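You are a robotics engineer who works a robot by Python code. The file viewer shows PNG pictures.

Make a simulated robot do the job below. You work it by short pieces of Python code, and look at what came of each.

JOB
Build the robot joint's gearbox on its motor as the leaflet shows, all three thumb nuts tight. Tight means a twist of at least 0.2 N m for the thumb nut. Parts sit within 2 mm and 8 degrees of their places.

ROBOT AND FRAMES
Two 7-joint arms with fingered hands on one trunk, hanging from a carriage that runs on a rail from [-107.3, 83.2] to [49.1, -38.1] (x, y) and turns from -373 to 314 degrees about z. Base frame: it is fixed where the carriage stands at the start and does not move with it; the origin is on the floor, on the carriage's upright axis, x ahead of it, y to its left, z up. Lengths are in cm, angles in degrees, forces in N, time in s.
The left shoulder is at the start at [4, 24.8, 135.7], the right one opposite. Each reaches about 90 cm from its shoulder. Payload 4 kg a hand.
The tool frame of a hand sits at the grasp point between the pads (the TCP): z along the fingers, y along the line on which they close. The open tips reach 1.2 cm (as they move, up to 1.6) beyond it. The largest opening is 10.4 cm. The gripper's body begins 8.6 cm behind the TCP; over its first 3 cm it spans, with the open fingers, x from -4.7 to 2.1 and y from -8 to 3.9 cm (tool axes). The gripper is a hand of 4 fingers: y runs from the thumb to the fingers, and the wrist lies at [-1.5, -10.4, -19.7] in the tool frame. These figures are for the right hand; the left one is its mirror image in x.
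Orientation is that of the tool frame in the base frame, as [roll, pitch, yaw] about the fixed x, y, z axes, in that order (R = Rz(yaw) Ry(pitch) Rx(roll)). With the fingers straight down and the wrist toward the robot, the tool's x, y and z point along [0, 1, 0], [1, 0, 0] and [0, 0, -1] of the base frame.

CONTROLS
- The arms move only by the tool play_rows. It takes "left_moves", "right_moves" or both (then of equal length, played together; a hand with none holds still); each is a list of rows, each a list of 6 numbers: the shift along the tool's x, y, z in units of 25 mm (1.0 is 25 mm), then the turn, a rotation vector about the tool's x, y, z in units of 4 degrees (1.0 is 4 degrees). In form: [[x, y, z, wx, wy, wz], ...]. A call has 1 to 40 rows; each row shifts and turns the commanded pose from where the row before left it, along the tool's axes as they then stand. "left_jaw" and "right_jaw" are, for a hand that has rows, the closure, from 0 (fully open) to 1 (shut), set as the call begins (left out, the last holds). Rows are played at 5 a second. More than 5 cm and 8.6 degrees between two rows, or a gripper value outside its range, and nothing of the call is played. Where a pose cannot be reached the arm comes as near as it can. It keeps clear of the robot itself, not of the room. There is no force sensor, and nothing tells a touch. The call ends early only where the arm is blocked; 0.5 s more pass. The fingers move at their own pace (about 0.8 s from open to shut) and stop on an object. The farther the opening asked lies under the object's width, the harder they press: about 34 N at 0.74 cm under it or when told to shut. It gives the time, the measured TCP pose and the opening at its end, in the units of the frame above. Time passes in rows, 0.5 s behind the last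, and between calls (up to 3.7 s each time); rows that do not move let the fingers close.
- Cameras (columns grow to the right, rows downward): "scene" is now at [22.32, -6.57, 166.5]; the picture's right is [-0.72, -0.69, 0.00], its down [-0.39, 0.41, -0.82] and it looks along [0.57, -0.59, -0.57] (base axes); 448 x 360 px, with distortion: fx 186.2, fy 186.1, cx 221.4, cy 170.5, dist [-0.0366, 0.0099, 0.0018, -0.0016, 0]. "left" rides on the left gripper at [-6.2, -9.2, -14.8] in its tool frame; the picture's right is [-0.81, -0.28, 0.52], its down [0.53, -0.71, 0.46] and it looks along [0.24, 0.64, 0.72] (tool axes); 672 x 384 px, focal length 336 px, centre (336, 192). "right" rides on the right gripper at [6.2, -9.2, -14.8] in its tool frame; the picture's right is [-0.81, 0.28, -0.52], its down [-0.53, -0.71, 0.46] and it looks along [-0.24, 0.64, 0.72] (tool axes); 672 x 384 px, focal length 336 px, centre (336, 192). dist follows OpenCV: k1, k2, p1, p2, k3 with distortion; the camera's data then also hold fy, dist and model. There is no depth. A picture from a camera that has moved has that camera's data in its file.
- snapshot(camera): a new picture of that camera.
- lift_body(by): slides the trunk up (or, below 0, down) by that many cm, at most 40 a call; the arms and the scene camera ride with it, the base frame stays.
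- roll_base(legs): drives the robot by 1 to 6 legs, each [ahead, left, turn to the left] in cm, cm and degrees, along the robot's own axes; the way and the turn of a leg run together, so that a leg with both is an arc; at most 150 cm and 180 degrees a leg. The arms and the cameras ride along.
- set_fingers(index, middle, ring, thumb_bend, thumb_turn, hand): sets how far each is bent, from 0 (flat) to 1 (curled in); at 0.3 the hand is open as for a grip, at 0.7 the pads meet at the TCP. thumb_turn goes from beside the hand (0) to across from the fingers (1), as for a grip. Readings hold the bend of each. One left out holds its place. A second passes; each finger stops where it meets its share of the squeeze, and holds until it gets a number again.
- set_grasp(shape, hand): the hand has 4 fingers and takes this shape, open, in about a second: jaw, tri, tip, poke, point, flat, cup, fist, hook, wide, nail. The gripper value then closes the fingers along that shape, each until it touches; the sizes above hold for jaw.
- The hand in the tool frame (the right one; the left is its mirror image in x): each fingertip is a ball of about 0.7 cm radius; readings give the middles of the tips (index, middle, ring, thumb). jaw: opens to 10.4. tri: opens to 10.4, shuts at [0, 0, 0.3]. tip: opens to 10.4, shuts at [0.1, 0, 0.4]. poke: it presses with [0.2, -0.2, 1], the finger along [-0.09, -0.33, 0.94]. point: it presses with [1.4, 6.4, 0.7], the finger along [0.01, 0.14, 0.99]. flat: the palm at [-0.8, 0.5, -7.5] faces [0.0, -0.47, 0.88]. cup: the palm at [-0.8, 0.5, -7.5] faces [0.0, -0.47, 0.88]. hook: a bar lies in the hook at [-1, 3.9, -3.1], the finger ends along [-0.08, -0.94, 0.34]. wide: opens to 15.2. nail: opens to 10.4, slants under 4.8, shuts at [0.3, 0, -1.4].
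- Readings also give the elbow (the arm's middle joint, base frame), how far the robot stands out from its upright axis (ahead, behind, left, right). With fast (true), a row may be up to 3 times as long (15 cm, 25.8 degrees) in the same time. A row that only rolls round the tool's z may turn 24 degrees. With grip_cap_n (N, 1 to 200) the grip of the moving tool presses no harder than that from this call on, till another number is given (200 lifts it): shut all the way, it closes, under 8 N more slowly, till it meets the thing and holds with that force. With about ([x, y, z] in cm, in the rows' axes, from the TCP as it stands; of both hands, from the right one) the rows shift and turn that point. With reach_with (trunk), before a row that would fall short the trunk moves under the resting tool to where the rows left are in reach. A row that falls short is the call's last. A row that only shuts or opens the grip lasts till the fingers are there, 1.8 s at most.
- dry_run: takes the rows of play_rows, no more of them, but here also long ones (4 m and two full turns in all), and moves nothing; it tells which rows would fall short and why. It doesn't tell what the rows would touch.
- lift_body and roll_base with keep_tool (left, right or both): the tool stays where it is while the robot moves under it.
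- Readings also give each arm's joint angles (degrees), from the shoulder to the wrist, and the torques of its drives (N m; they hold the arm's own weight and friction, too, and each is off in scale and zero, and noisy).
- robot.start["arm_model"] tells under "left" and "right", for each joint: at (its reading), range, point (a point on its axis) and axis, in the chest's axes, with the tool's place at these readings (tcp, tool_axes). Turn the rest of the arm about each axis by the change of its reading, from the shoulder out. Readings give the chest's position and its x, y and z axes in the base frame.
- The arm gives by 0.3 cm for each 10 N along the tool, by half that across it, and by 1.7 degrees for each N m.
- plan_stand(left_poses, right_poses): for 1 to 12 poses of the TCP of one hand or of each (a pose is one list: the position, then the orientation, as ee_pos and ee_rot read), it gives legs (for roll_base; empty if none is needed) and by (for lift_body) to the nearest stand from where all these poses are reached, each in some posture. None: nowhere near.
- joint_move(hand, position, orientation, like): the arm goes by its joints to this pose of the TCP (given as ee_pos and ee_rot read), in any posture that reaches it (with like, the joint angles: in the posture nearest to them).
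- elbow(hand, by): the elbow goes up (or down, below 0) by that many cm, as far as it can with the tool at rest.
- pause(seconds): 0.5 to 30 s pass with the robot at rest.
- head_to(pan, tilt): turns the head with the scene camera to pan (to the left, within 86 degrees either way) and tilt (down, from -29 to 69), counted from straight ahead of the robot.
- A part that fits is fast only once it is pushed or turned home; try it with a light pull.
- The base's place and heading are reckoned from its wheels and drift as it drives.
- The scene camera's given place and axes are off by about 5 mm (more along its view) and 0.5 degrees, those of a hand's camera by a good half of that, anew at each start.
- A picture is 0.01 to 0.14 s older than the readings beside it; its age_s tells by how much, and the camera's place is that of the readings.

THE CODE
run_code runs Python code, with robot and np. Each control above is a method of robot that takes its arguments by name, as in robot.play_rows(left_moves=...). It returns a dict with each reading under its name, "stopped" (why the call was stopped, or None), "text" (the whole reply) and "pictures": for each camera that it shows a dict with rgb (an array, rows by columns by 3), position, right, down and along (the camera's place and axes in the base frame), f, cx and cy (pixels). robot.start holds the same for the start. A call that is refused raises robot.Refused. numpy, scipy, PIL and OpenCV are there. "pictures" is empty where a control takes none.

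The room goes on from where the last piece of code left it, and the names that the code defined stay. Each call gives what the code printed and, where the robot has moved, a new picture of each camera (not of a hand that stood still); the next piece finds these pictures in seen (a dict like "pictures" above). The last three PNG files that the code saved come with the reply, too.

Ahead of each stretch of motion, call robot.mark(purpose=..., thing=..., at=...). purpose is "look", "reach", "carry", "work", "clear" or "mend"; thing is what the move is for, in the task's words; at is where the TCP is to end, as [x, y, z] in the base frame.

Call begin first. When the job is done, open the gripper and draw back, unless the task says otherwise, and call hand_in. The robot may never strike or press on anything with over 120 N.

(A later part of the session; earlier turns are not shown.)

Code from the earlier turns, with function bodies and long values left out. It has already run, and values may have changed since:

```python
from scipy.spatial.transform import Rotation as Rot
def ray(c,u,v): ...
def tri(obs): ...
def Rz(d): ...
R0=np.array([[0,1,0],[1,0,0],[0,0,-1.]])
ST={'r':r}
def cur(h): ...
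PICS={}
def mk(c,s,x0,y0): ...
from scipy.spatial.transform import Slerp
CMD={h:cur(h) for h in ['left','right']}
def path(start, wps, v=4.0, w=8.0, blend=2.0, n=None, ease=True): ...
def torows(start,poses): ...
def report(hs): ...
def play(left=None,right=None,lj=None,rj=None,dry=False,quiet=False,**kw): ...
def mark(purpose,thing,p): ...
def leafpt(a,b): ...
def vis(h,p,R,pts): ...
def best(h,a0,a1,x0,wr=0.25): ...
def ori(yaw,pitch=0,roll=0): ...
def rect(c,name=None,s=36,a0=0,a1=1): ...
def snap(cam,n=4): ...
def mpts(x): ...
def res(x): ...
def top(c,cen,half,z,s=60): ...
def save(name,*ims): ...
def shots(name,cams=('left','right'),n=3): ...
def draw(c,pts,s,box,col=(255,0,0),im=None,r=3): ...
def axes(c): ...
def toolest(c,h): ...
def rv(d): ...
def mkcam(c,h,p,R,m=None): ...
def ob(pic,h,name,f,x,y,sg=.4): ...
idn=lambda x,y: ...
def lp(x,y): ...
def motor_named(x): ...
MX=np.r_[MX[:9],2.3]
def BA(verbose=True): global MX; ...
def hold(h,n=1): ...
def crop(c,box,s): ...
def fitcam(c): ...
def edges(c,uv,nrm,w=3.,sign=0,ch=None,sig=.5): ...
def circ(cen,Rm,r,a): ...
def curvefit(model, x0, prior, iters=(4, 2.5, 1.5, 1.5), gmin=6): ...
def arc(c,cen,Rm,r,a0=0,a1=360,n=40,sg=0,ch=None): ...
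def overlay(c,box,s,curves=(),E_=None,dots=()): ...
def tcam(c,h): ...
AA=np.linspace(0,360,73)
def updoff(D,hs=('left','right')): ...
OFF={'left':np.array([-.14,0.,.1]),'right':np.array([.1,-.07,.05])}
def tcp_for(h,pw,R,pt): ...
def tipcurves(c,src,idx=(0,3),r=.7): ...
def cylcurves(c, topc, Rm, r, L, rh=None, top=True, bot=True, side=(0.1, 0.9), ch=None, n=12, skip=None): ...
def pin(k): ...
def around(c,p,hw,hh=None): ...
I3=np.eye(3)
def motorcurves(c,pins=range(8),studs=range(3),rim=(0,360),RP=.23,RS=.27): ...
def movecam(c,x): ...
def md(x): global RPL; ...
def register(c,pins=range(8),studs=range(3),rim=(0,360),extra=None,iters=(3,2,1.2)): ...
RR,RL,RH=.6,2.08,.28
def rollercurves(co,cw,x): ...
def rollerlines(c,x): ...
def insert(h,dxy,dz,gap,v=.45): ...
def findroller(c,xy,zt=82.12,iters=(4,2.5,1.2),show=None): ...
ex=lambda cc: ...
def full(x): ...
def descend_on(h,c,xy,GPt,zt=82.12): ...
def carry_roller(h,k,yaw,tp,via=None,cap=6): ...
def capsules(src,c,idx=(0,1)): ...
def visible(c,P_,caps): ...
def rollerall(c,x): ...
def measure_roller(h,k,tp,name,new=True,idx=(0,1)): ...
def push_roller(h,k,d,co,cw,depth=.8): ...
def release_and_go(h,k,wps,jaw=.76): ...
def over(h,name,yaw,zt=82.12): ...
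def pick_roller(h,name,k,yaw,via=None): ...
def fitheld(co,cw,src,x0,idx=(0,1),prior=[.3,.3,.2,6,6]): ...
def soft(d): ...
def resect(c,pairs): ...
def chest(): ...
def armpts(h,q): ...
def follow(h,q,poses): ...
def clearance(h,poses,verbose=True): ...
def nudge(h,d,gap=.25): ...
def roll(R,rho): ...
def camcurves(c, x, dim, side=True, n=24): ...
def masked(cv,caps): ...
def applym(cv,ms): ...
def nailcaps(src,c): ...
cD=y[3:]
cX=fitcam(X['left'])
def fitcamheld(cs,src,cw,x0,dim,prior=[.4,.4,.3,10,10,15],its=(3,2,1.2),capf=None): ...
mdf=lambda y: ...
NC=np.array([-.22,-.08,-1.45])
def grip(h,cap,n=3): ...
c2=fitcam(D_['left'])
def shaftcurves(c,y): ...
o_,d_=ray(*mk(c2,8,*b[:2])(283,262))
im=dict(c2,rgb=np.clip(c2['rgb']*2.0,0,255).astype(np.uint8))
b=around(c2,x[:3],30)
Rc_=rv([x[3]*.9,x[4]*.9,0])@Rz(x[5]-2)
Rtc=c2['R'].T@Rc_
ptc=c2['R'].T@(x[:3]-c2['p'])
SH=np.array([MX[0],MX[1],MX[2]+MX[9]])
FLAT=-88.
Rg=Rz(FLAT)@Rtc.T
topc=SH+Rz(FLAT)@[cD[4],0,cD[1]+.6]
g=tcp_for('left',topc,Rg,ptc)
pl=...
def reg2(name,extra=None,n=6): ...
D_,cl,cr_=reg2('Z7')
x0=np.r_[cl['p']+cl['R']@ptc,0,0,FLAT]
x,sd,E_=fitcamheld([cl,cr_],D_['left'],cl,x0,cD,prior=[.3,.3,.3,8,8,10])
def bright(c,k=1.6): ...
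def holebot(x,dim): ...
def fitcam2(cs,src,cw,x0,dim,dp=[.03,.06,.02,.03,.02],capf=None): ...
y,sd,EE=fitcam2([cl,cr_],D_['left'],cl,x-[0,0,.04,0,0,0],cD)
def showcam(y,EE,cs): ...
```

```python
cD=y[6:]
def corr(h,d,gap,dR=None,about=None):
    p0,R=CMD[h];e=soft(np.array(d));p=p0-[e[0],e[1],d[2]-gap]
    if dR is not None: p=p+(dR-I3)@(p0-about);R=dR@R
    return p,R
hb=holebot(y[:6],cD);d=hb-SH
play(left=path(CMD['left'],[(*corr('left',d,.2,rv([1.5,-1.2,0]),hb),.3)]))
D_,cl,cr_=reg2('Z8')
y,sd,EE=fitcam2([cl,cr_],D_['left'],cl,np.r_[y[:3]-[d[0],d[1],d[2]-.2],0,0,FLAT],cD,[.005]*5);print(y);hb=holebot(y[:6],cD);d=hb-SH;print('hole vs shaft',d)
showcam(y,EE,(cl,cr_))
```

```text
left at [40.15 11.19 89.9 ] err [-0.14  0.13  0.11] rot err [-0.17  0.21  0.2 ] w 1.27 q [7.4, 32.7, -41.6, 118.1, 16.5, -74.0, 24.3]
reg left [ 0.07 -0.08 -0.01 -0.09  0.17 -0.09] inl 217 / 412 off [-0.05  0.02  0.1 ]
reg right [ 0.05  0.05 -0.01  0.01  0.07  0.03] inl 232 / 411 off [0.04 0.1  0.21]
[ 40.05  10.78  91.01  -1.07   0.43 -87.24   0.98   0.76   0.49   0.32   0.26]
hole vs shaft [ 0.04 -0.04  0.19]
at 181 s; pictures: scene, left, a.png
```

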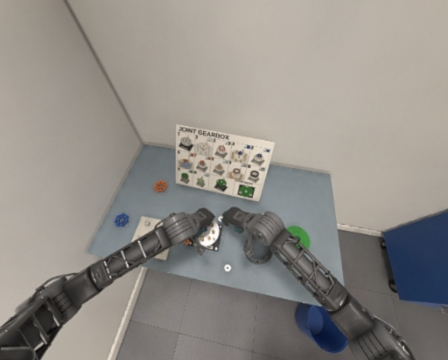

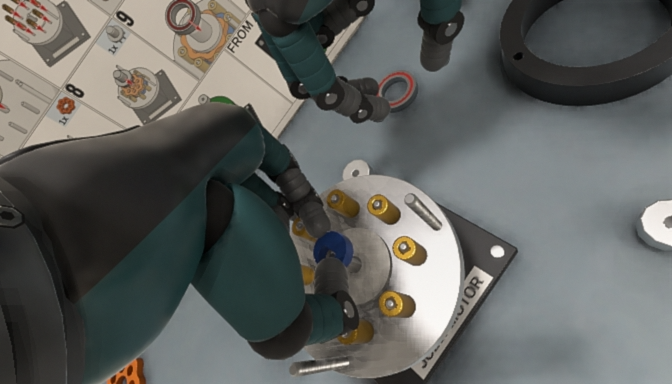

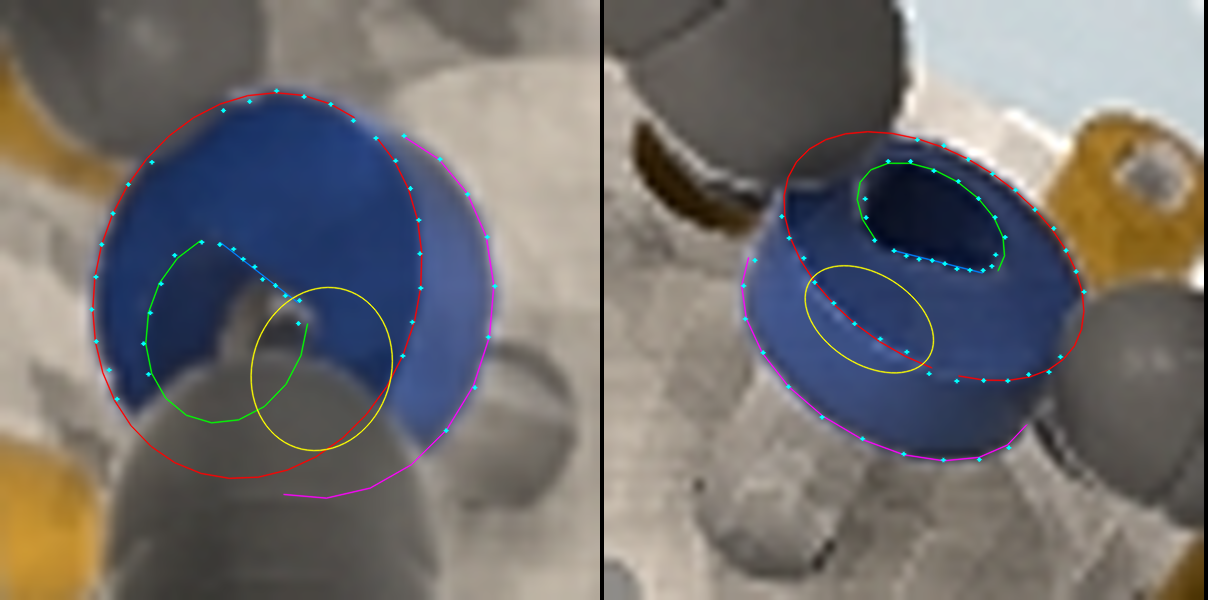

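```python
p0,R=CMD['left']
play(left=path(CMD['left'],[(p0+[-.01,.02,-.8],None,.2)]));print(ST['r']['left_fingertips'])
D_,cl,cr_=reg2('Z9')
y,sd,EE=fitcam2([cl,cr_],D_['left'],cl,np.r_[y[:3]-[0,0,.7],0,0,FLAT],cD,[.005]*5);print(y);hb=holebot(y[:6],cD);d=hb-SH;print('hole vs shaft',d)
showcam(y,EE,(cl,cr_))
```

```text
left at [40.27 11.19 88.96] err [-0.01  0.1  -0.03] rot err [-0.17  0.21  0.2 ] w 1.27 q [6.9, 32.7, -41.8, 117.1, 16.0, -72.7, 24.2]
[[-0.34, 1.3, -1.29], [0.8, -0.27, -5.93], [2.52, -0.37, -6.66], [-0.17, -1.61, -1.43]]
reg left [ 0.   -0.11 -0.   -0.06  0.09 -0.07] inl 211 / 412 off [-0.08  0.03  0.04]
reg right [ 0.05  0.04 -0.01  0.03  0.04 -0.1 ] inl 221 / 411 off [0.04 0.09 0.21]
[ 40.    10.82  90.16  -1.21   0.85 -74.93   0.98   0.76   0.48   0.32   0.26]
hole vs shaft [-0.07 -0.02 -0.66]
at 182 s; pictures: scene, left, a.png
```

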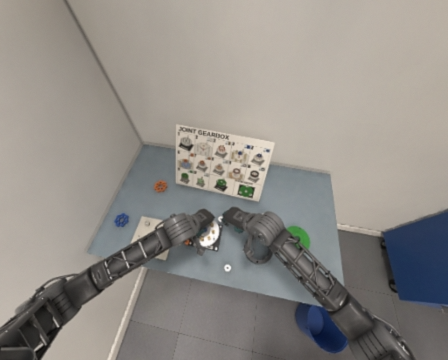

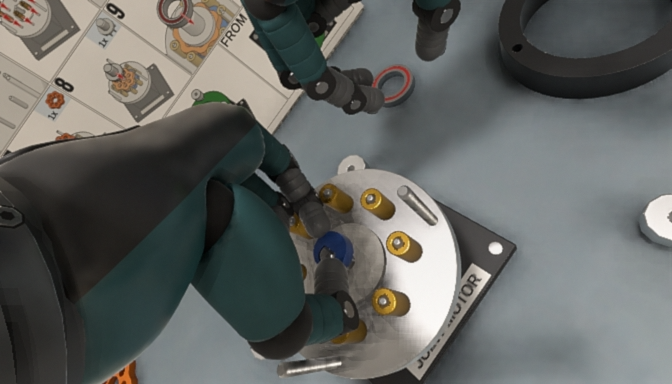

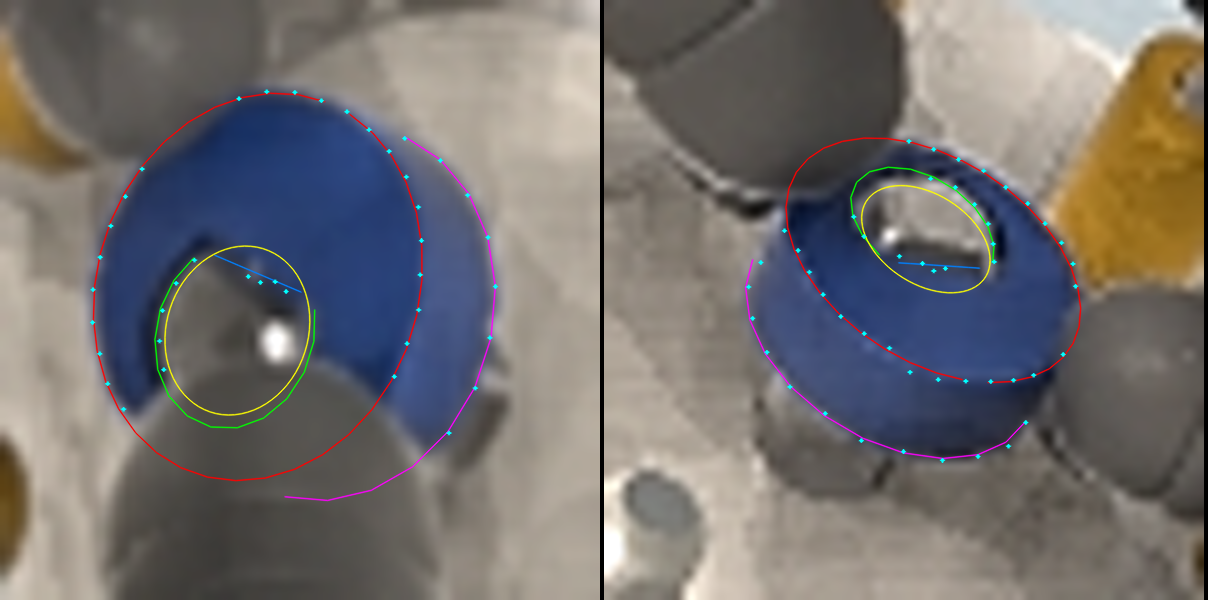

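```python
p0,R=CMD['left'];mark('clear','blue cam',p0+[0,4,6])
play(left=hold('left'),lj=.74,quiet=True)
play(left=path(CMD['left'],[(p0+[0,0,3.5],None,1.5),([39.5,17,94.5],ori(-15))],v=3))
D_,cl,cr_=reg2('Z10')
xb=np.r_[SH[:2]+[0,-.26],MX[2]+.3+.76,0,0,FLAT]
save('a.png',*[overlay(c,around(c,xb[:3],50),6,[k[1] for k in camcurves(c,xb,cD)]) for c in (cl,cr_)])
def prof(Rp,rr,e,n=7,N=None,t=None):
    t=np.linspace(0,2*np.pi,N,endpoint=False) if t is None else t
    z=Rp*np.exp(1j*t)+e*np.exp(1j*(n+1)*t);dz=1j*(Rp*np.exp(1j*t)+e*(n+1)*np.exp(1j*(n+1)*t))
    p=z+rr*1j*dz/abs(dz);return np.c_[p.real,p.imag,0*t]   # lobe at angle 0
def disccurves(c,x,dim,side=True):
    rr,e,rc,Rh,rh,T=dim;Rm=rv([x[3],x[4],0])@Rz(x[5]);tp=np.array(x[:3]);t=np.linspace(0,2*np.pi,98,endpoint=False)
    out=[(c,tp+prof(3.61,rr,e,t=t)@Rm.T,tp+prof(3.61,rr,e,t=t+.002)@Rm.T,0,None),arc(c,tp,Rm,rc,0,345,24)]
    for k in range(7): out.append(arc(c,tp+Rm@Rz((k+.5)*360/7)@[Rh,0,0],Rm,rh,0,324,10))
    return out
cZ=fitcam(PICS['Z']['left'])
f=lambda y:disccurves(cX,[y[0],y[1],80.78,0,0,y[2]],[*y[3:],.73])
y,sd,E_=curvefit(f,[38.38,50.02,7,.63,.26,1.03,1.92,.53],[.3,.3,10,.1,.05,.1,.1,.1],(3,2,1.2),gmin=2);print(y,sd);BD=y[:3];dD=[*y[3:],.73]
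save('b.png',overlay(cX,around(cX,[*y[:2],80.5],45),8,[k[1] for k in f(y)],E_))
```

```text
left at [39.38 17.08 94.42] err [-0.12  0.08 -0.08] rot err [ 0.32  0.02 -0.1 ] w 2.79 q [-3.7, 43.4, -30.9, 130.9, 13.7, -68.7, 35.1]
reg left [ 0.04 -0.09  0.11 -0.18  0.04 -0.03] inl 342 / 412 off [-0.03  0.01  0.08]
reg right [ 0.03  0.02  0.    0.13 -0.07 -0.11] inl 328 / 410 off [0.03 0.06 0.22]
[38.38 50.01  9.48  0.68  0.24  1.03  1.85  0.52] [0.   0.   0.15 0.   0.01 0.01 0.01 0.  ]
at 186 s; pictures: scene, left, a.png, b.png
```

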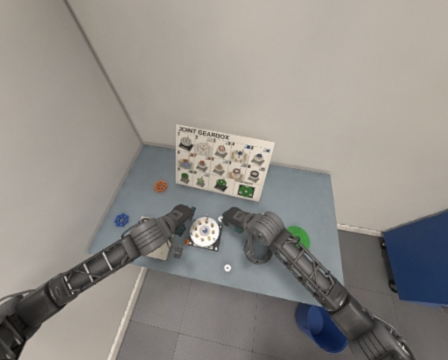

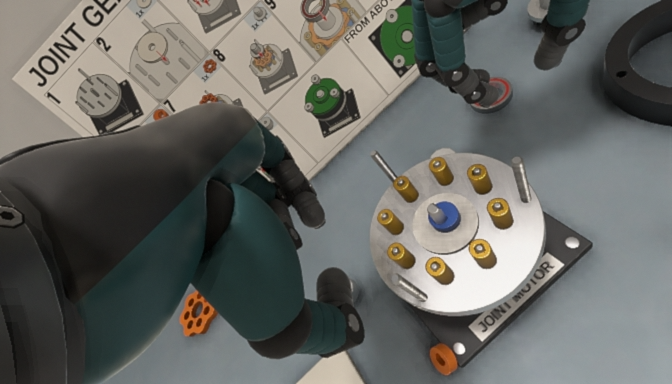

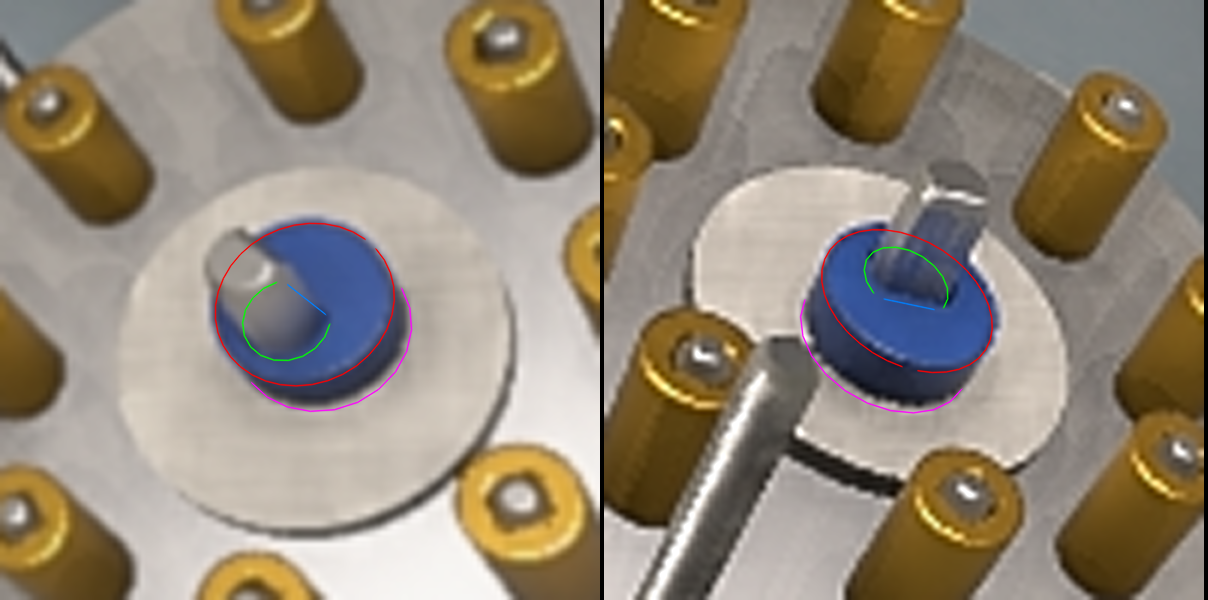

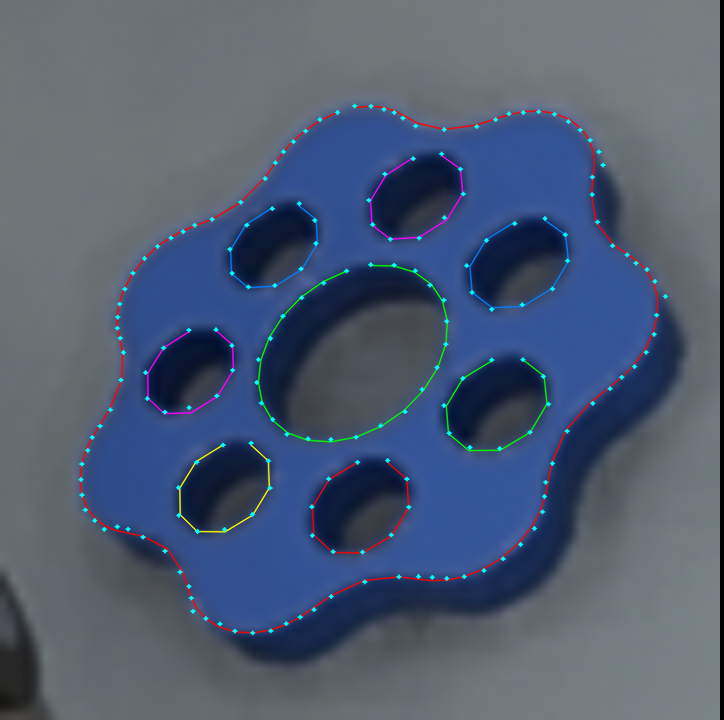

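```python
yd=BD[2]+360/14;Rg=ori(yd);DP=np.array([0,.15,.35])
g=tcp_for('left',[BD[0],BD[1],80.05+.72],Rg,DP);mark('reach','blue disc',g)
ST['r']=robot.set_grasp(shape='tri',hand='left')
pl=path(CMD['left'],[([38.5,35,92],ori(20)),(g+[0,-1.5,7],Rg),(g+[0,0,2.6],Rg,2)],v=3.5);clearance('left',pl)
play(left=pl,lj=.28);print(ST['r']['stands out'],ST['r']['left_fingertips'])
D_=shots('B1',('left',),5);c2=fitcam(D_['left'])
def tricaps(src,c):
    T=src['tips'];W_=lambda v:c['p']+c['R']@np.array(v);out=[]
    for j in (0,1): out+=[(W_(T[j]),W_(T[j]+[0,.9,-1.2]),.72),(W_(T[j]+[0,.9,-1.2]),W_(T[j]+[0,1.8,-3.6]),.85)]
    return out+[(W_(T[3]),W_(T[3]+[0,-.1,-2.4]),.9),(W_(T[3]+[0,-.1,-2.4]),W_(T[3]+[0,0,-6]),1.2),(W_([.3*(1 if c['hand']=='left' else -1),-3.3,-6]),W_([0,-2.5,-9]),2.1)]
def fitdisc(cs,src,cw,x0,prior,its=((4,3),(2,1.2))):
    caps=tricaps(src,cw);x=np.array(x0,float);f=lambda y:sum([disccurves(c,y,dD) for c in cs],[])
    for it in its:
        ms=masked(f(x),caps);x,sd,E_=curvefit(lambda y:applym(f(y),ms),x,prior,it,gmin=2)
    n0=sum(m is not None for m in ms[:len(ms)//len(cs)])
    return x,sd,[E_[:n0],E_[n0:]]
def showdisc(x,EE,cs,hw=75,s=4): save('a.png',*[overlay(bright(c,1.3),around(c,x[:3],hw),s,[np.vstack([k[1],k[1][:1]]) for k in disccurves(c,x,dD)],E) for c,E in zip(cs,EE)])
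x,sd,EE=fitdisc([c2],D_['left'],c2,[*BD[:2],80.78,0,0,BD[2]],[.3,.3,.15,.3,.3,3]);print(x,sd);showdisc(x,EE,[c2],s=5)
```

```text
ik err 0.01 max elbow y 50.3 max wrist y 45.1 end q [-29.  49.   2. 106.  11. -51.  63.]
left at [38.45 49.97 83.72] err [0.05 0.1  0.04] rot err [ 0.03 -0.22  0.21] w 7.51 q [-29.3, 47.4, 2.7, 105.8, 10.1, -50.9, 62.0]
[48.9, 10.7, 56.3, 44.5] [[-0.93, 4.49, 0.44], [0.95, 4.45, 0.37], [2.44, -0.65, -5.51], [0.0, -4.55, 0.24]]
[38.42 49.99 80.87 -0.03  0.01  9.42] [0.01 0.02 0.03 0.2  0.2  0.13]
at 190 s; pictures: scene, left, a.png
```

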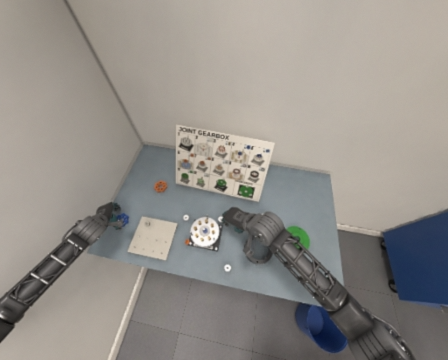

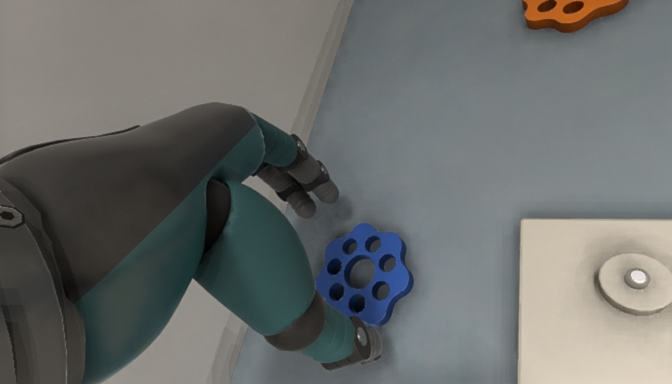

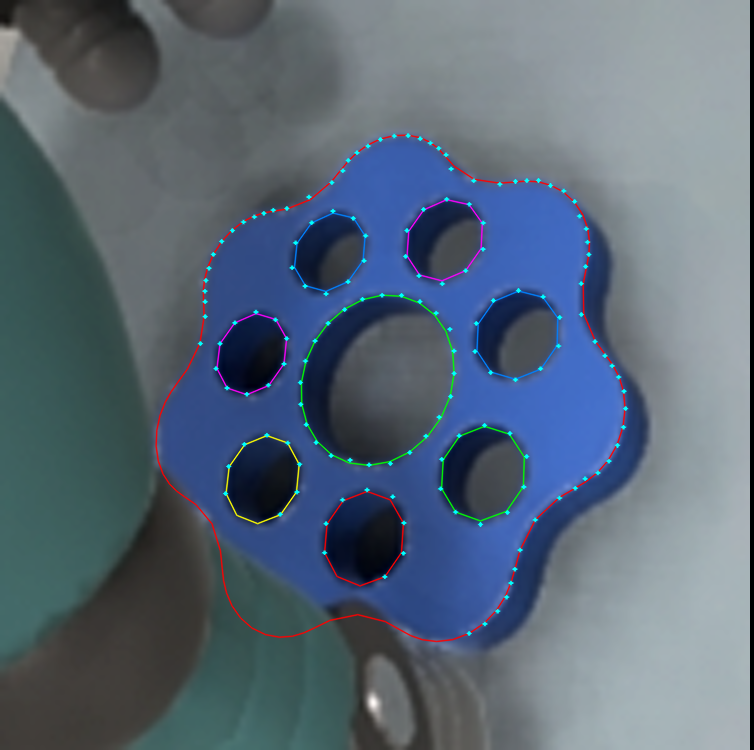

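```python
dv=np.array([x[0],x[1],x[2]-.12])-(c2['p']+c2['R']@[0.03,.15,.38]);print(dv)
p0,R=CMD['left']
play(left=path(CMD['left'],[(p0+dv*[1,1,.4],None),(p0+dv,None)],v=.9,blend=1));print(ST['r']['left_fingertips'])
grip('left',9,2)
p0,R=CMD['left'];mark('carry','blue disc',[40,10.8,90.7])
play(left=path(CMD['left'],[(p0+[0,0,2.2],None,.7)],blend=1));print(ST['r']['left_fingertips'])
D_=shots('B2',('left',),5);c2=fitcam(D_['left'])
x,sd,EE=fitdisc([c2],D_['left'],c2,[*(c2['p']+c2['R']@[0,.15,.3]),0,0,x[5]],[.3,.3,.3,5,5,5],its=((6,4),(3,2),(1.2,)));print(x,sd,c2['R'].T@(x[:3]-c2['p']));showdisc(x,EE,[c2],s=5)
```

```text
[-0.09 -0.14 -2.53]
left at [38.2  49.9  81.16] err [-0.11  0.17  0.01] rot err [ 0.12 -0.16  0.21] w 7.51 q [-27.2, 45.1, 0.3, 101.9, 7.6, -48.4, 61.8]
[[-0.93, 4.49, 0.44], [0.95, 4.45, 0.37], [2.44, -0.65, -5.51], [0.0, -4.55, 0.24]]
w 5.59 [[-0.83, 3.46, 0.4], [0.89, 3.44, 0.43], [2.55, -0.59, -6.32], [0.04, -3.69, 0.29]]
left at [38.18 49.75 83.27] err [-0.13  0.01 -0.08] rot err [ 0.03 -0.22  0.21] w 5.57 q [-29.4, 47.7, 2.2, 105.8, 9.7, -50.7, 62.7]
[[-0.83, 3.46, 0.4], [0.89, 3.44, 0.43], [2.49, -0.53, -6.55], [-0.03, -3.81, 0.27]]
[38.1  49.7  82.93 -0.61 -1.11  9.68] [0.02 0.03 0.05 0.32 0.35 0.19] [-0.01 -0.14  0.36]
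at 195 s; pictures: scene, left, a.png
```

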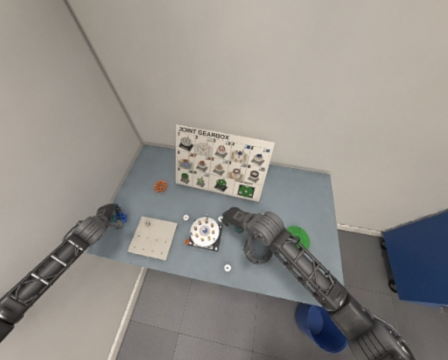

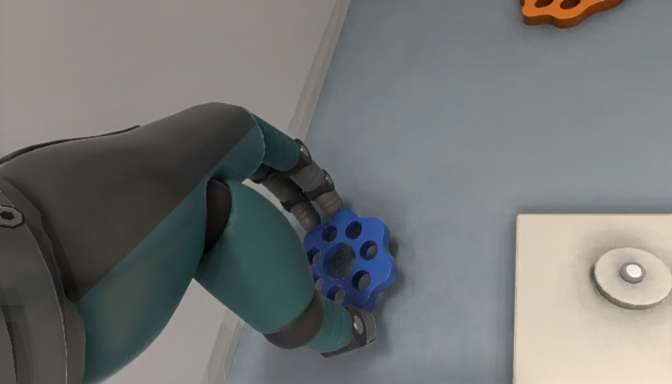

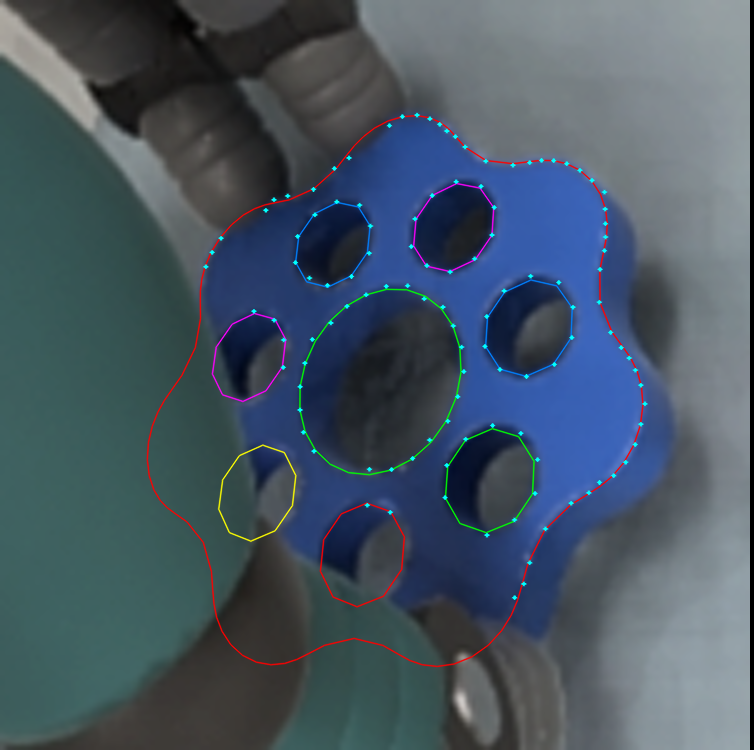

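```python
Rtd=c2['R'].T@rv([x[3],x[4],0])@Rz(x[5]);ptd=c2['R'].T@(x[:3]-c2['p'])
f=lambda y:sum([cylcurves(c,y[:3],I3,.985,.76,side=(.2,.8),n=14) for c in (cl,cr_)],[])
yc,sd,E_=curvefit(f,[40,10.81,88.67],[.2,.2,.2],(2,1.2));print('cam top',yc,sd,yc[:2]-SH[:2]);BCAM=yc
DT=np.array([yc[0],yc[1],0]);Rd=Rz(90.5-3*360/7)
Rg=Rd@Rtd.T;g=tcp_for('left',DT+[0,0,91.0],Rg,ptd);print(g)
p0,R=CMD['left']
pl=path(CMD['left'],[(p0+[0,-3,4],R),([39,30,94.5],ori(0)),([g[0],g[1]+3,95],Rg),([g[0],g[1],94],Rg),(g,Rg,1.2)],v=3,w=7);clearance('left',pl)
play(left=pl);print(ST['r']['left_fingertips'])
D_,cl,cr_=reg2('B3')
x,sd,EE=fitdisc([cl,cr_],D_['left'],cl,[*(cl['p']+cl['R']@ptd),0,0,90.5],[.3,.3,.3,5,5,5]);print(x,sd,x[:3]-DT);showdisc(x,EE,[cl,cr_],85)
```

```text
cam top [40.01 10.82 88.72] [0.   0.   0.01] [ 0.01 -0.25]
[40.26 10.69 91.32]
ik err 0.01 max elbow y 52.0 max wrist y 44.5 end q [  7.  40. -42. 121.  24. -60.  15.]
left at [40.17 10.78 91.32] err [-0.09  0.1   0.  ] rot err [ 0.24 -0.06 -0.15] w 5.55 q [6.6, 40.0, -41.7, 121.4, 24.2, -60.7, 14.2]
[[-0.83, 3.46, 0.4], [0.89, 3.44, 0.43], [2.61, -0.44, -6.63], [-0.16, -3.71, 0.31]]
reg left [ 0.02 -0.06  0.11  0.    0.07 -0.03] inl 156 / 396 off [-0.06  0.04  0.12]
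reg right [ 0.07  0.06  0.02 -0.01 -0.03  0.17] inl 192 / 410 off [0.07 0.09 0.24]
[40.14 10.76 90.92  0.71 -0.34 91.14] [0.   0.   0.01 0.11 0.12 0.12] [ 0.13 -0.06 90.92]
at 199 s; pictures: scene, left, a.png
```

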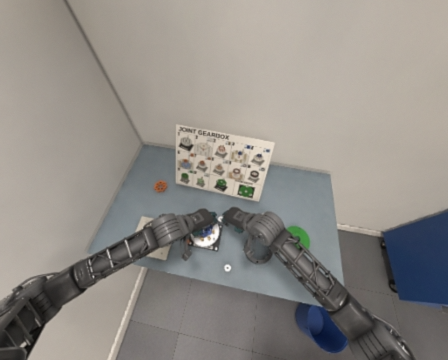

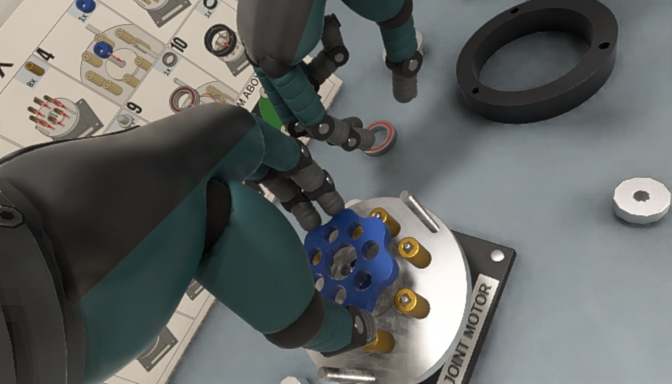

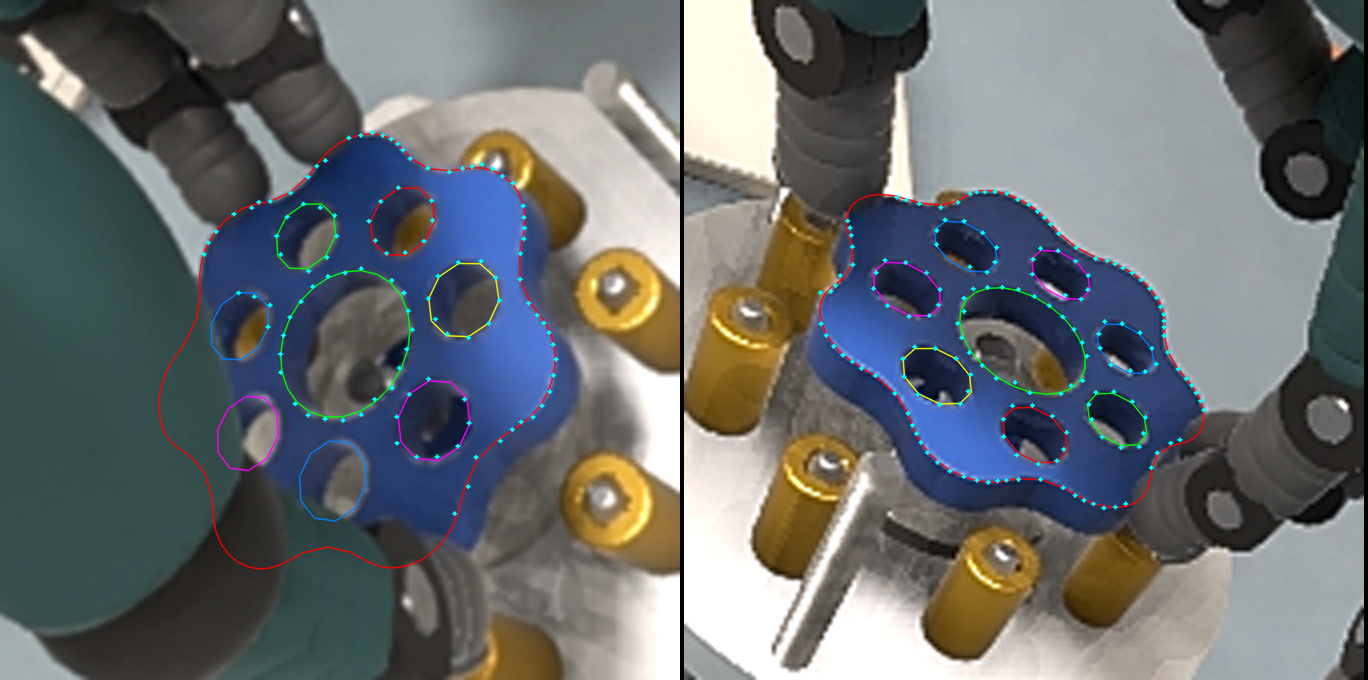

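```python
d=np.array([x[0]-DT[0],x[1]-DT[1],.62])
play(left=path(CMD['left'],[(*corr('left',d,0,rv([-.5,.2,-.7]),x[:3]),.25)]));print(ST['r']['left_fingertips'])
D_,cl,cr_=reg2('B4')
x,sd,EE=fitdisc([cl,cr_],D_['left'],cl,[*(cl['p']+cl['R']@ptd),0,0,90.5],[.3,.3,.3,5,5,5]);print(x,x[:3]-DT);showdisc(x,EE,[cl,cr_],85)
```

```text
left at [40.09 10.86 90.78] err [-0.1   0.15  0.08] rot err [0.13 0.1  0.04] w 5.48 q [6.3, 40.2, -41.8, 120.6, 25.0, -59.5, 13.5]
[[-0.78, 3.35, 0.39], [0.94, 3.26, 0.41], [2.61, -0.44, -6.63], [-0.22, -3.85, 0.31]]
reg left [-0.03 -0.12  0.09  0.12  0.09 -0.13] inl 136 / 404 off [-0.14  0.01  0.17]
reg right [ 0.07  0.06 -0.02  0.07 -0.01  0.11] inl 189 / 410 off [0.07 0.09 0.2 ]
[39.96 10.75 90.42  0.02  0.12 92.18] [-0.05 -0.07 90.42]
at 200 s; pictures: scene, left, a.png
```

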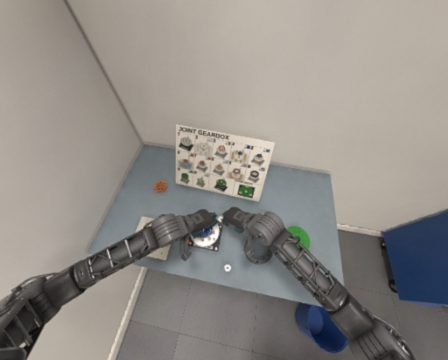

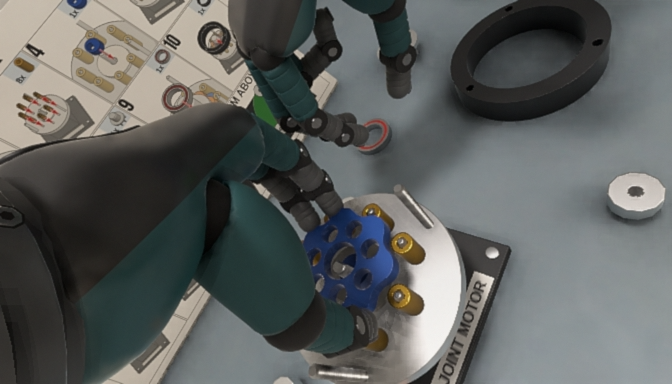

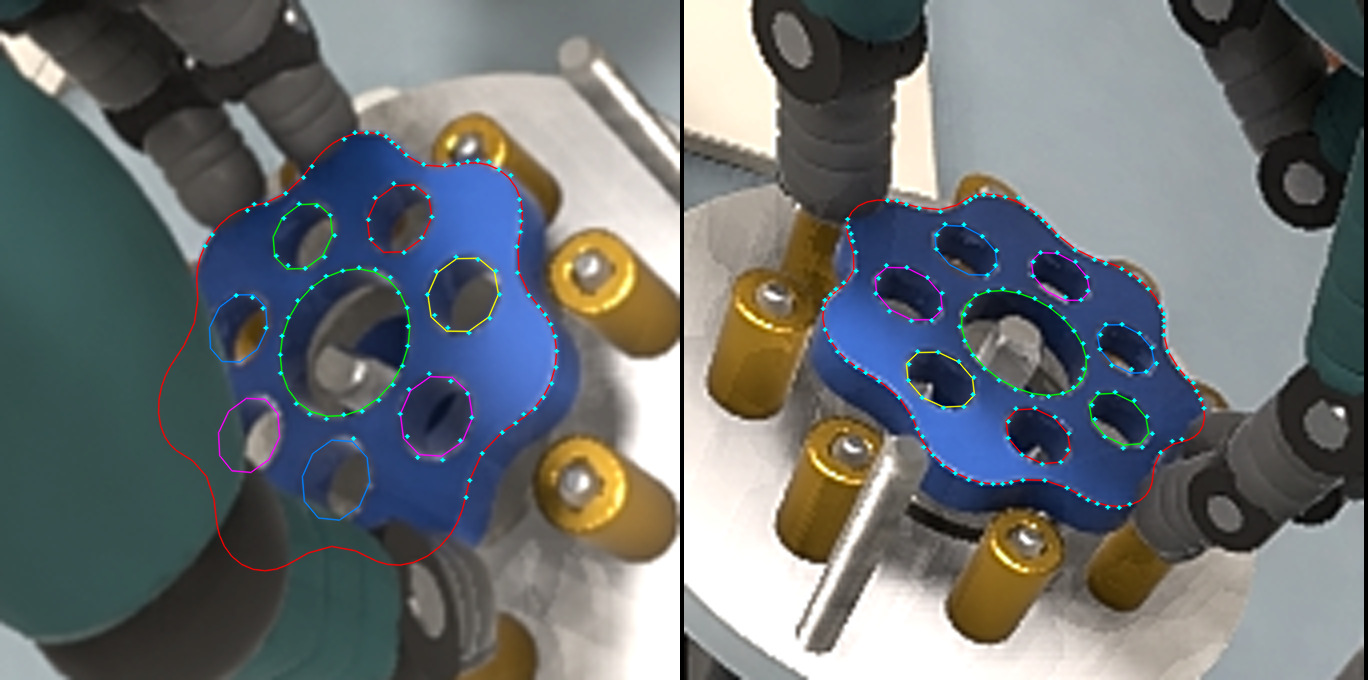

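```python
p0,R=CMD['left'];dR=Rz(-2.)
play(left=path(CMD['left'],[(p0+[.02,.035,-.12]+(dR-I3)@(p0-x[:3]),dR@R,.2)]),quiet=True)
mark('clear','blue disc',p0+[0,0,3.5])
play(left=hold('left'),lj=.33,quiet=True)
p0,R=CMD['left']
play(left=path(CMD['left'],[(p0+[0,0,3.2],None,1.5)]))
D_,cl,cr_=reg2('B5')
x,sd,EE=fitdisc([cl,cr_],D_['left'],cl,[DT[0],DT[1],88.72,0,0,90.5],[.3,.3,.3,5,5,5]);print(x,x[:3]-DT);showdisc(x,EE,[cl,cr_],85)
```

```text
left at [40.12 10.93 93.9 ] err [-0.09  0.18  0.12] rot err [-0.07  0.01  0.24] w 6.86 q [8.4, 41.8, -40.8, 124.2, 28.9, -62.8, 12.5]
reg left [-0.01 -0.06  0.03  0.02  0.13 -0.02] inl 198 / 394 off [-0.1   0.04  0.13]
reg right [ 0.05  0.01 -0.    0.1   0.03 -0.07] inl 246 / 410 off [0.04 0.04 0.22]
[40.   10.83 88.73  0.28 -0.02 89.15] [-0.01  0.01 88.73]
at 204 s; pictures: scene, left, a.png
```

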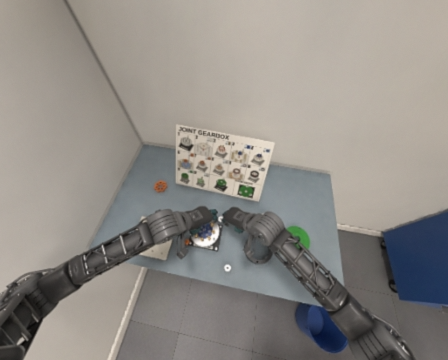

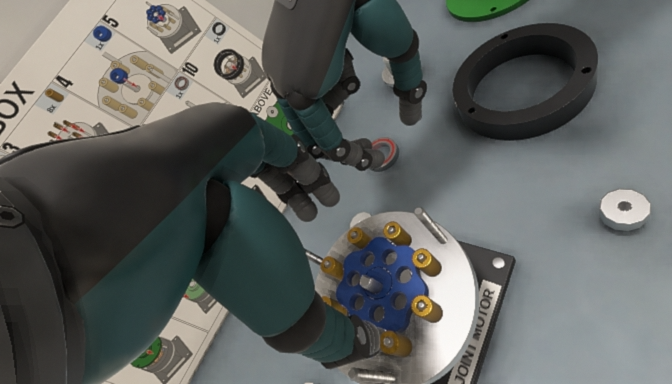

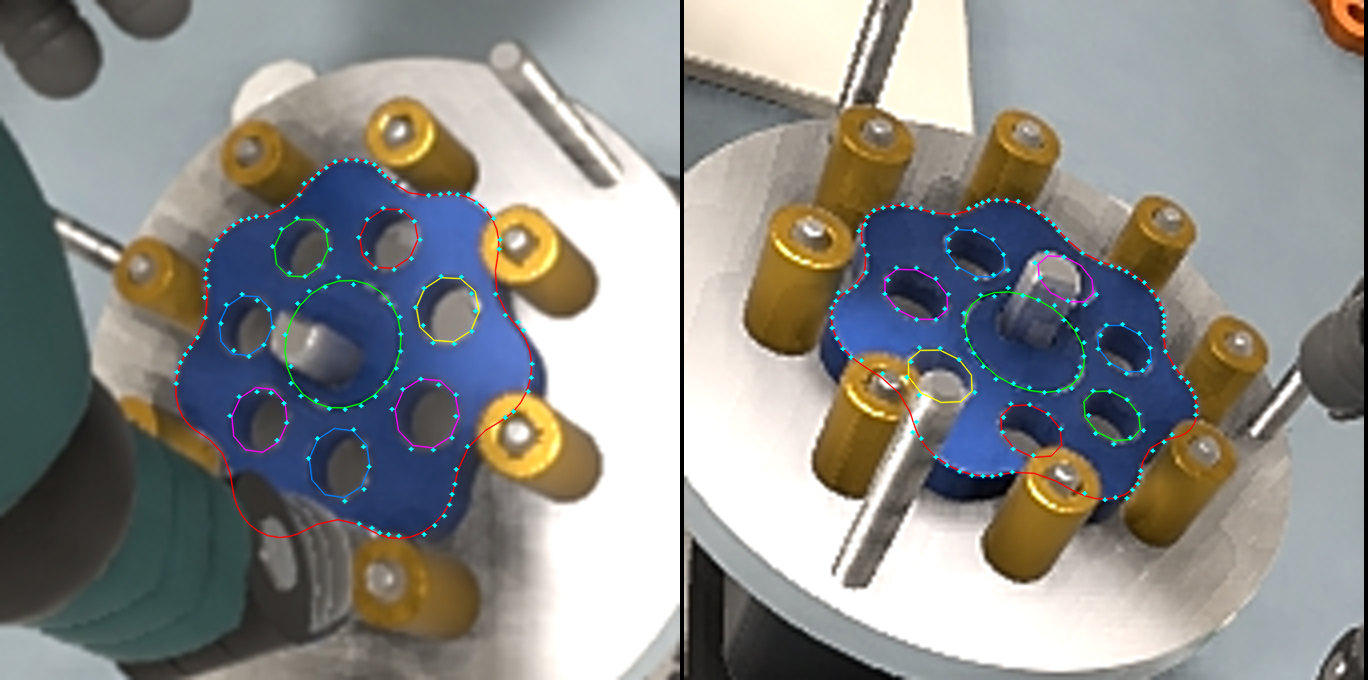

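```python
cO=cD.copy();cO[4]=-cD[4]
cs=[PICS['D']['left']['fit'],fitcam(PICS['M']['left']),fitcam(PICS['U']['left']),fitcam(PICS['Q']['left']),fitcam(PICS['T']['right']),PICS['F']['left']['fit']]
t=tri([(cs[0],541,85),(cs[1],398,103.5),(cs[2],425,323),(cs[3],468,277),(cs[4],210,225)]);print(t)
def md(y):
    out=[]
    for i,c in enumerate(cs):
        cc=dict(c,position=c['position']+y[6+3*i:9+3*i]);out+=camcurves(cc,y[:6],cO)
    return out
best_=None
y,sd,E_=curvefit(md,np.r_[t[0],-35,-10,-90,np.zeros(18)],[.5]*3+[20]*3+[.06]*18,(4,3,2,1.2),gmin=3);print(y,sd[:6]);OC=y[:6]
Ro=rv([y[3],y[4],0])@Rz(y[5]);print('normal',Ro[:,2],'flat',Ro[:,0],'lowest',(circ(y[:3]-Ro[:,2]*.76,Ro,.98,AA))[:,2].min())
ims=[]
for i,c in enumerate(cs):
    cc=dict(c,position=c['position']+y[6+3*i:9+3*i]);ims.append(overlay(cc,around(cc,y[:3],32),7,[k[1] for k in camcurves(cc,y[:6],cO)],E_[4*i:4*i+4]))
save('a.png',np.vstack([np.hstack(ims[:3]),np.hstack(ims[3:])]))
```

```text
(array([35.54, 17.99, 80.99]), [0.09, 0.07, 0.26, 0.07, 0.19])
[ 35.53  18.28  81.19 -41.32  -3.92 -86.53   0.    -0.04  -0.    -0.06   0.06  -0.05   0.09   0.05   0.03   0.01  -0.04  -0.    -0.02   0.01  -0.    -0.02
  -0.04   0.03] [0.03 0.03 0.04 0.21 0.46 1.11]
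normal [-0.06  0.66  0.75] flat [ 0.04 -0.75  0.66] lowest 79.97624113681712
at 204 s; pictures: a.png
```

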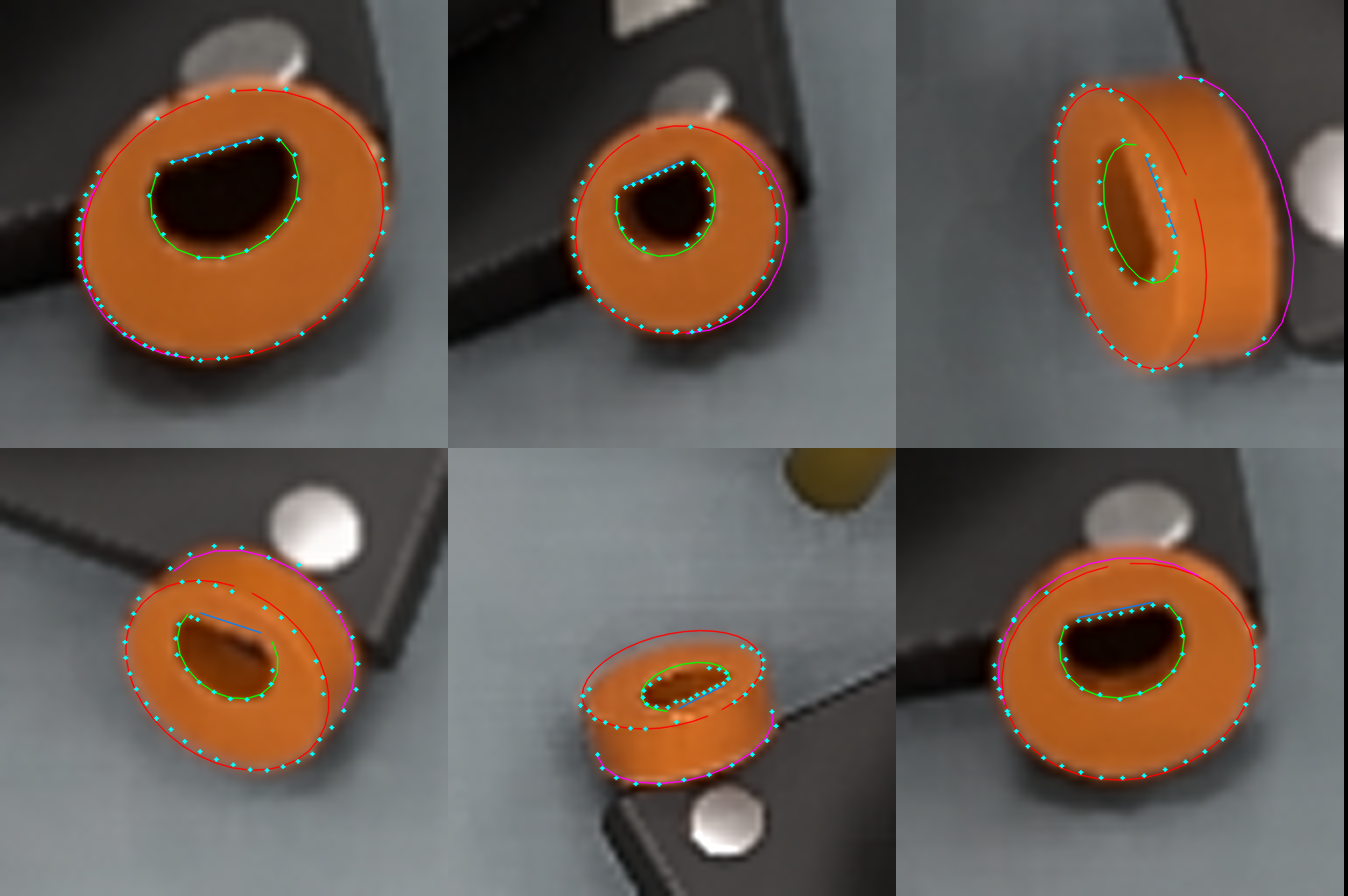

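```python
y,sd,E_=curvefit(md,np.r_[OC[:3],-50,-3,-88,np.zeros(18)],[.5]*3+[20]*3+[.06]*18,(3,2,1.2),gmin=2);print(y[:6],sd[:6]);OC=y[:6]
Ro=rv([y[3],y[4],0])@Rz(y[5]);print('normal',Ro[:,2],'flat',Ro[:,0],'lowest',(circ(y[:3]-Ro[:,2]*.76,Ro,.98,AA))[:,2].min())
ims=[]
for i,c in enumerate(cs):
    cc=dict(c,position=c['position']+y[6+3*i:9+3*i]);ims.append(overlay(cc,around(cc,y[:3],32),4,[k[1] for k in camcurves(cc,y[:6],cO)]))
save('a.png',np.hstack(ims))
SPH=dict(itip=(-.2,2.3,-1.42,.65),iDIP=(-.3,3.8,-1.5,.7),iPIP=(-.5,5.3,-3.7,.8),iMCP=(-.9,3.5,-8,1),mPIP=(.9,3.6,-3.5,.8),rPIP=(2.8,3.9,-4,.8),rDIP=(2.6,1,-4.5,.75),ttip=(-.2,-2.4,-1.5,.75),tIP=(-.2,-4.4,-2.7,.9),tMCP=(-.3,-3.5,-6.3,1.3),palm=(3.7,1.5,-9,1),palm2=(3.2,-5,-12,1.5),flange=(1.5,-7.1,-15.3,5),wrist=(1.5,-10.4,-19.7,6),cam=(-6.2,-9.2,-14.8,3))
def envd(p):
    box=lambda lo,hi:np.linalg.norm(np.maximum(np.maximum(np.array(lo)-p,p-np.array(hi)),0))
    r=np.hypot(p[0]-MX[0],p[1]-MX[1])
    return dict(table=p[2]-80.05,base=box([34.7,4.5,80],[45.3,17.67,81.05]),board=box([26.5,24.7,80],[42.3,41.2,81.6]),plate=np.hypot(max(r-5.8,0),max(86.5-p[2],p[2]-87.55,0)),motor=box([36.8,7.8,80],[43.2,14.4,86.6]))
def handclear(p,R):
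    out=[]
    for n,s in SPH.items():
        e=envd(p+R@s[:3]);k=min(e,key=e.get);out.append((round(e[k]-s[3],2),n,k))
    return sorted(out)[:5]
for yawp in [-22.5,-15]:
  for rel in [0,10,20]:
    Rplace=roll(ori(yawp),rel);Rg=Ro@Rz(FLAT).T@Rplace;g=OC[:3]+Ro[:,2]*.05-Rg@NC
    ps=path(CMD['left'],[([37,24,94],Slerp([0,1],Rot.from_matrix([CMD['left'][1],Rg]))(.5).as_matrix()),(g-Rg[:,2]*4,Rg),(g,Rg)])
    print(yawp,rel,handclear(g,Rg));clearance('left',ps)
```

```text
[ 35.51  18.33  81.34 -49.55  -1.01 -88.24] [0.03 0.03 0.04 0.32 0.41 0.99]
normal [-0.02  0.76  0.65] flat [ 0.02 -0.65  0.76] lowest 80.09774336694966
-22.5 0 [(np.float64(-0.13), 'ttip', 'table'), (np.float64(-0.12), 'tIP', 'table'), (np.float64(0.38), 'itip', 'base'), (np.float64(0.39), 'flange', 'board'), (np.float64(0.9), 'iDIP', 'base')]
ik err 0.01 max elbow y 55.4 max wrist y 39.1 end q [-19.  34. -18.  88. 127. -35. -67.]
-22.5 10 [(np.float64(-0.12), 'ttip', 'table'), (np.float64(0.02), 'tIP', 'table'), (np.float64(0.38), 'itip', 'base'), (np.float64(0.9), 'iDIP', 'base'), (np.float64(1.35), 'iPIP', 'plate')]
ik err 0.01 max elbow y 55.5 max wrist y 37.1 end q [-22.  36. -19.  95. 117. -23. -63.]
-22.5 20 [(np.float64(-0.11), 'ttip', 'table'), (np.float64(0.14), 'tIP', 'table'), (np.float64(0.38), 'itip', 'base'), (np.float64(0.89), 'iDIP', 'base'), (np.float64(1.01), 'iPIP', 'plate')]
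ik err 0.01 max elbow y 54.7 max wrist y 35.0 end q [-14.  51. -40. 101.  46.   2.  15.]
-15 0 [(np.float64(0.09), 'ttip', 'table'), (np.float64(0.2), 'itip', 'base'), (np.float64(0.29), 'tIP', 'table'), (np.float64(0.55), 'iDIP', 'base'), (np.float64(0.72), 'rDIP', 'table')]
ik err 0.02 max elbow y 55.5 max wrist y 38.4 end q [-20.  35. -19.  91. 122. -29. -57.]
-15 10 [(np.float64(0.1), 'ttip', 'table'), (np.float64(0.2), 'itip', 'base'), (np.float64(0.44), 'tIP', 'table'), (np.float64(0.54), 'iDIP', 'base'), (np.float64(1.43), 'rDIP', 'table')]
ik err 0.01 max elbow y 55.1 max wrist y 36.4 end q [  9.  60. -69.  98.  66.  14.  19.]
-15 20 [(np.float64(0.1), 'ttip', 'table'), (np.float64(0.21), 'itip', 'base'), (np.float64(0.53), 'iDIP', 'base'), (np.float64(0.55), 'tIP', 'table'), (np.float64(1.64), 'iPIP', 'plate')]
ik err 0.01 max elbow y 54.3 max wrist y 34.2 end q [-20.  45. -30. 104.  39.  -7.  21.]
at 204 s; pictures: a.png
```

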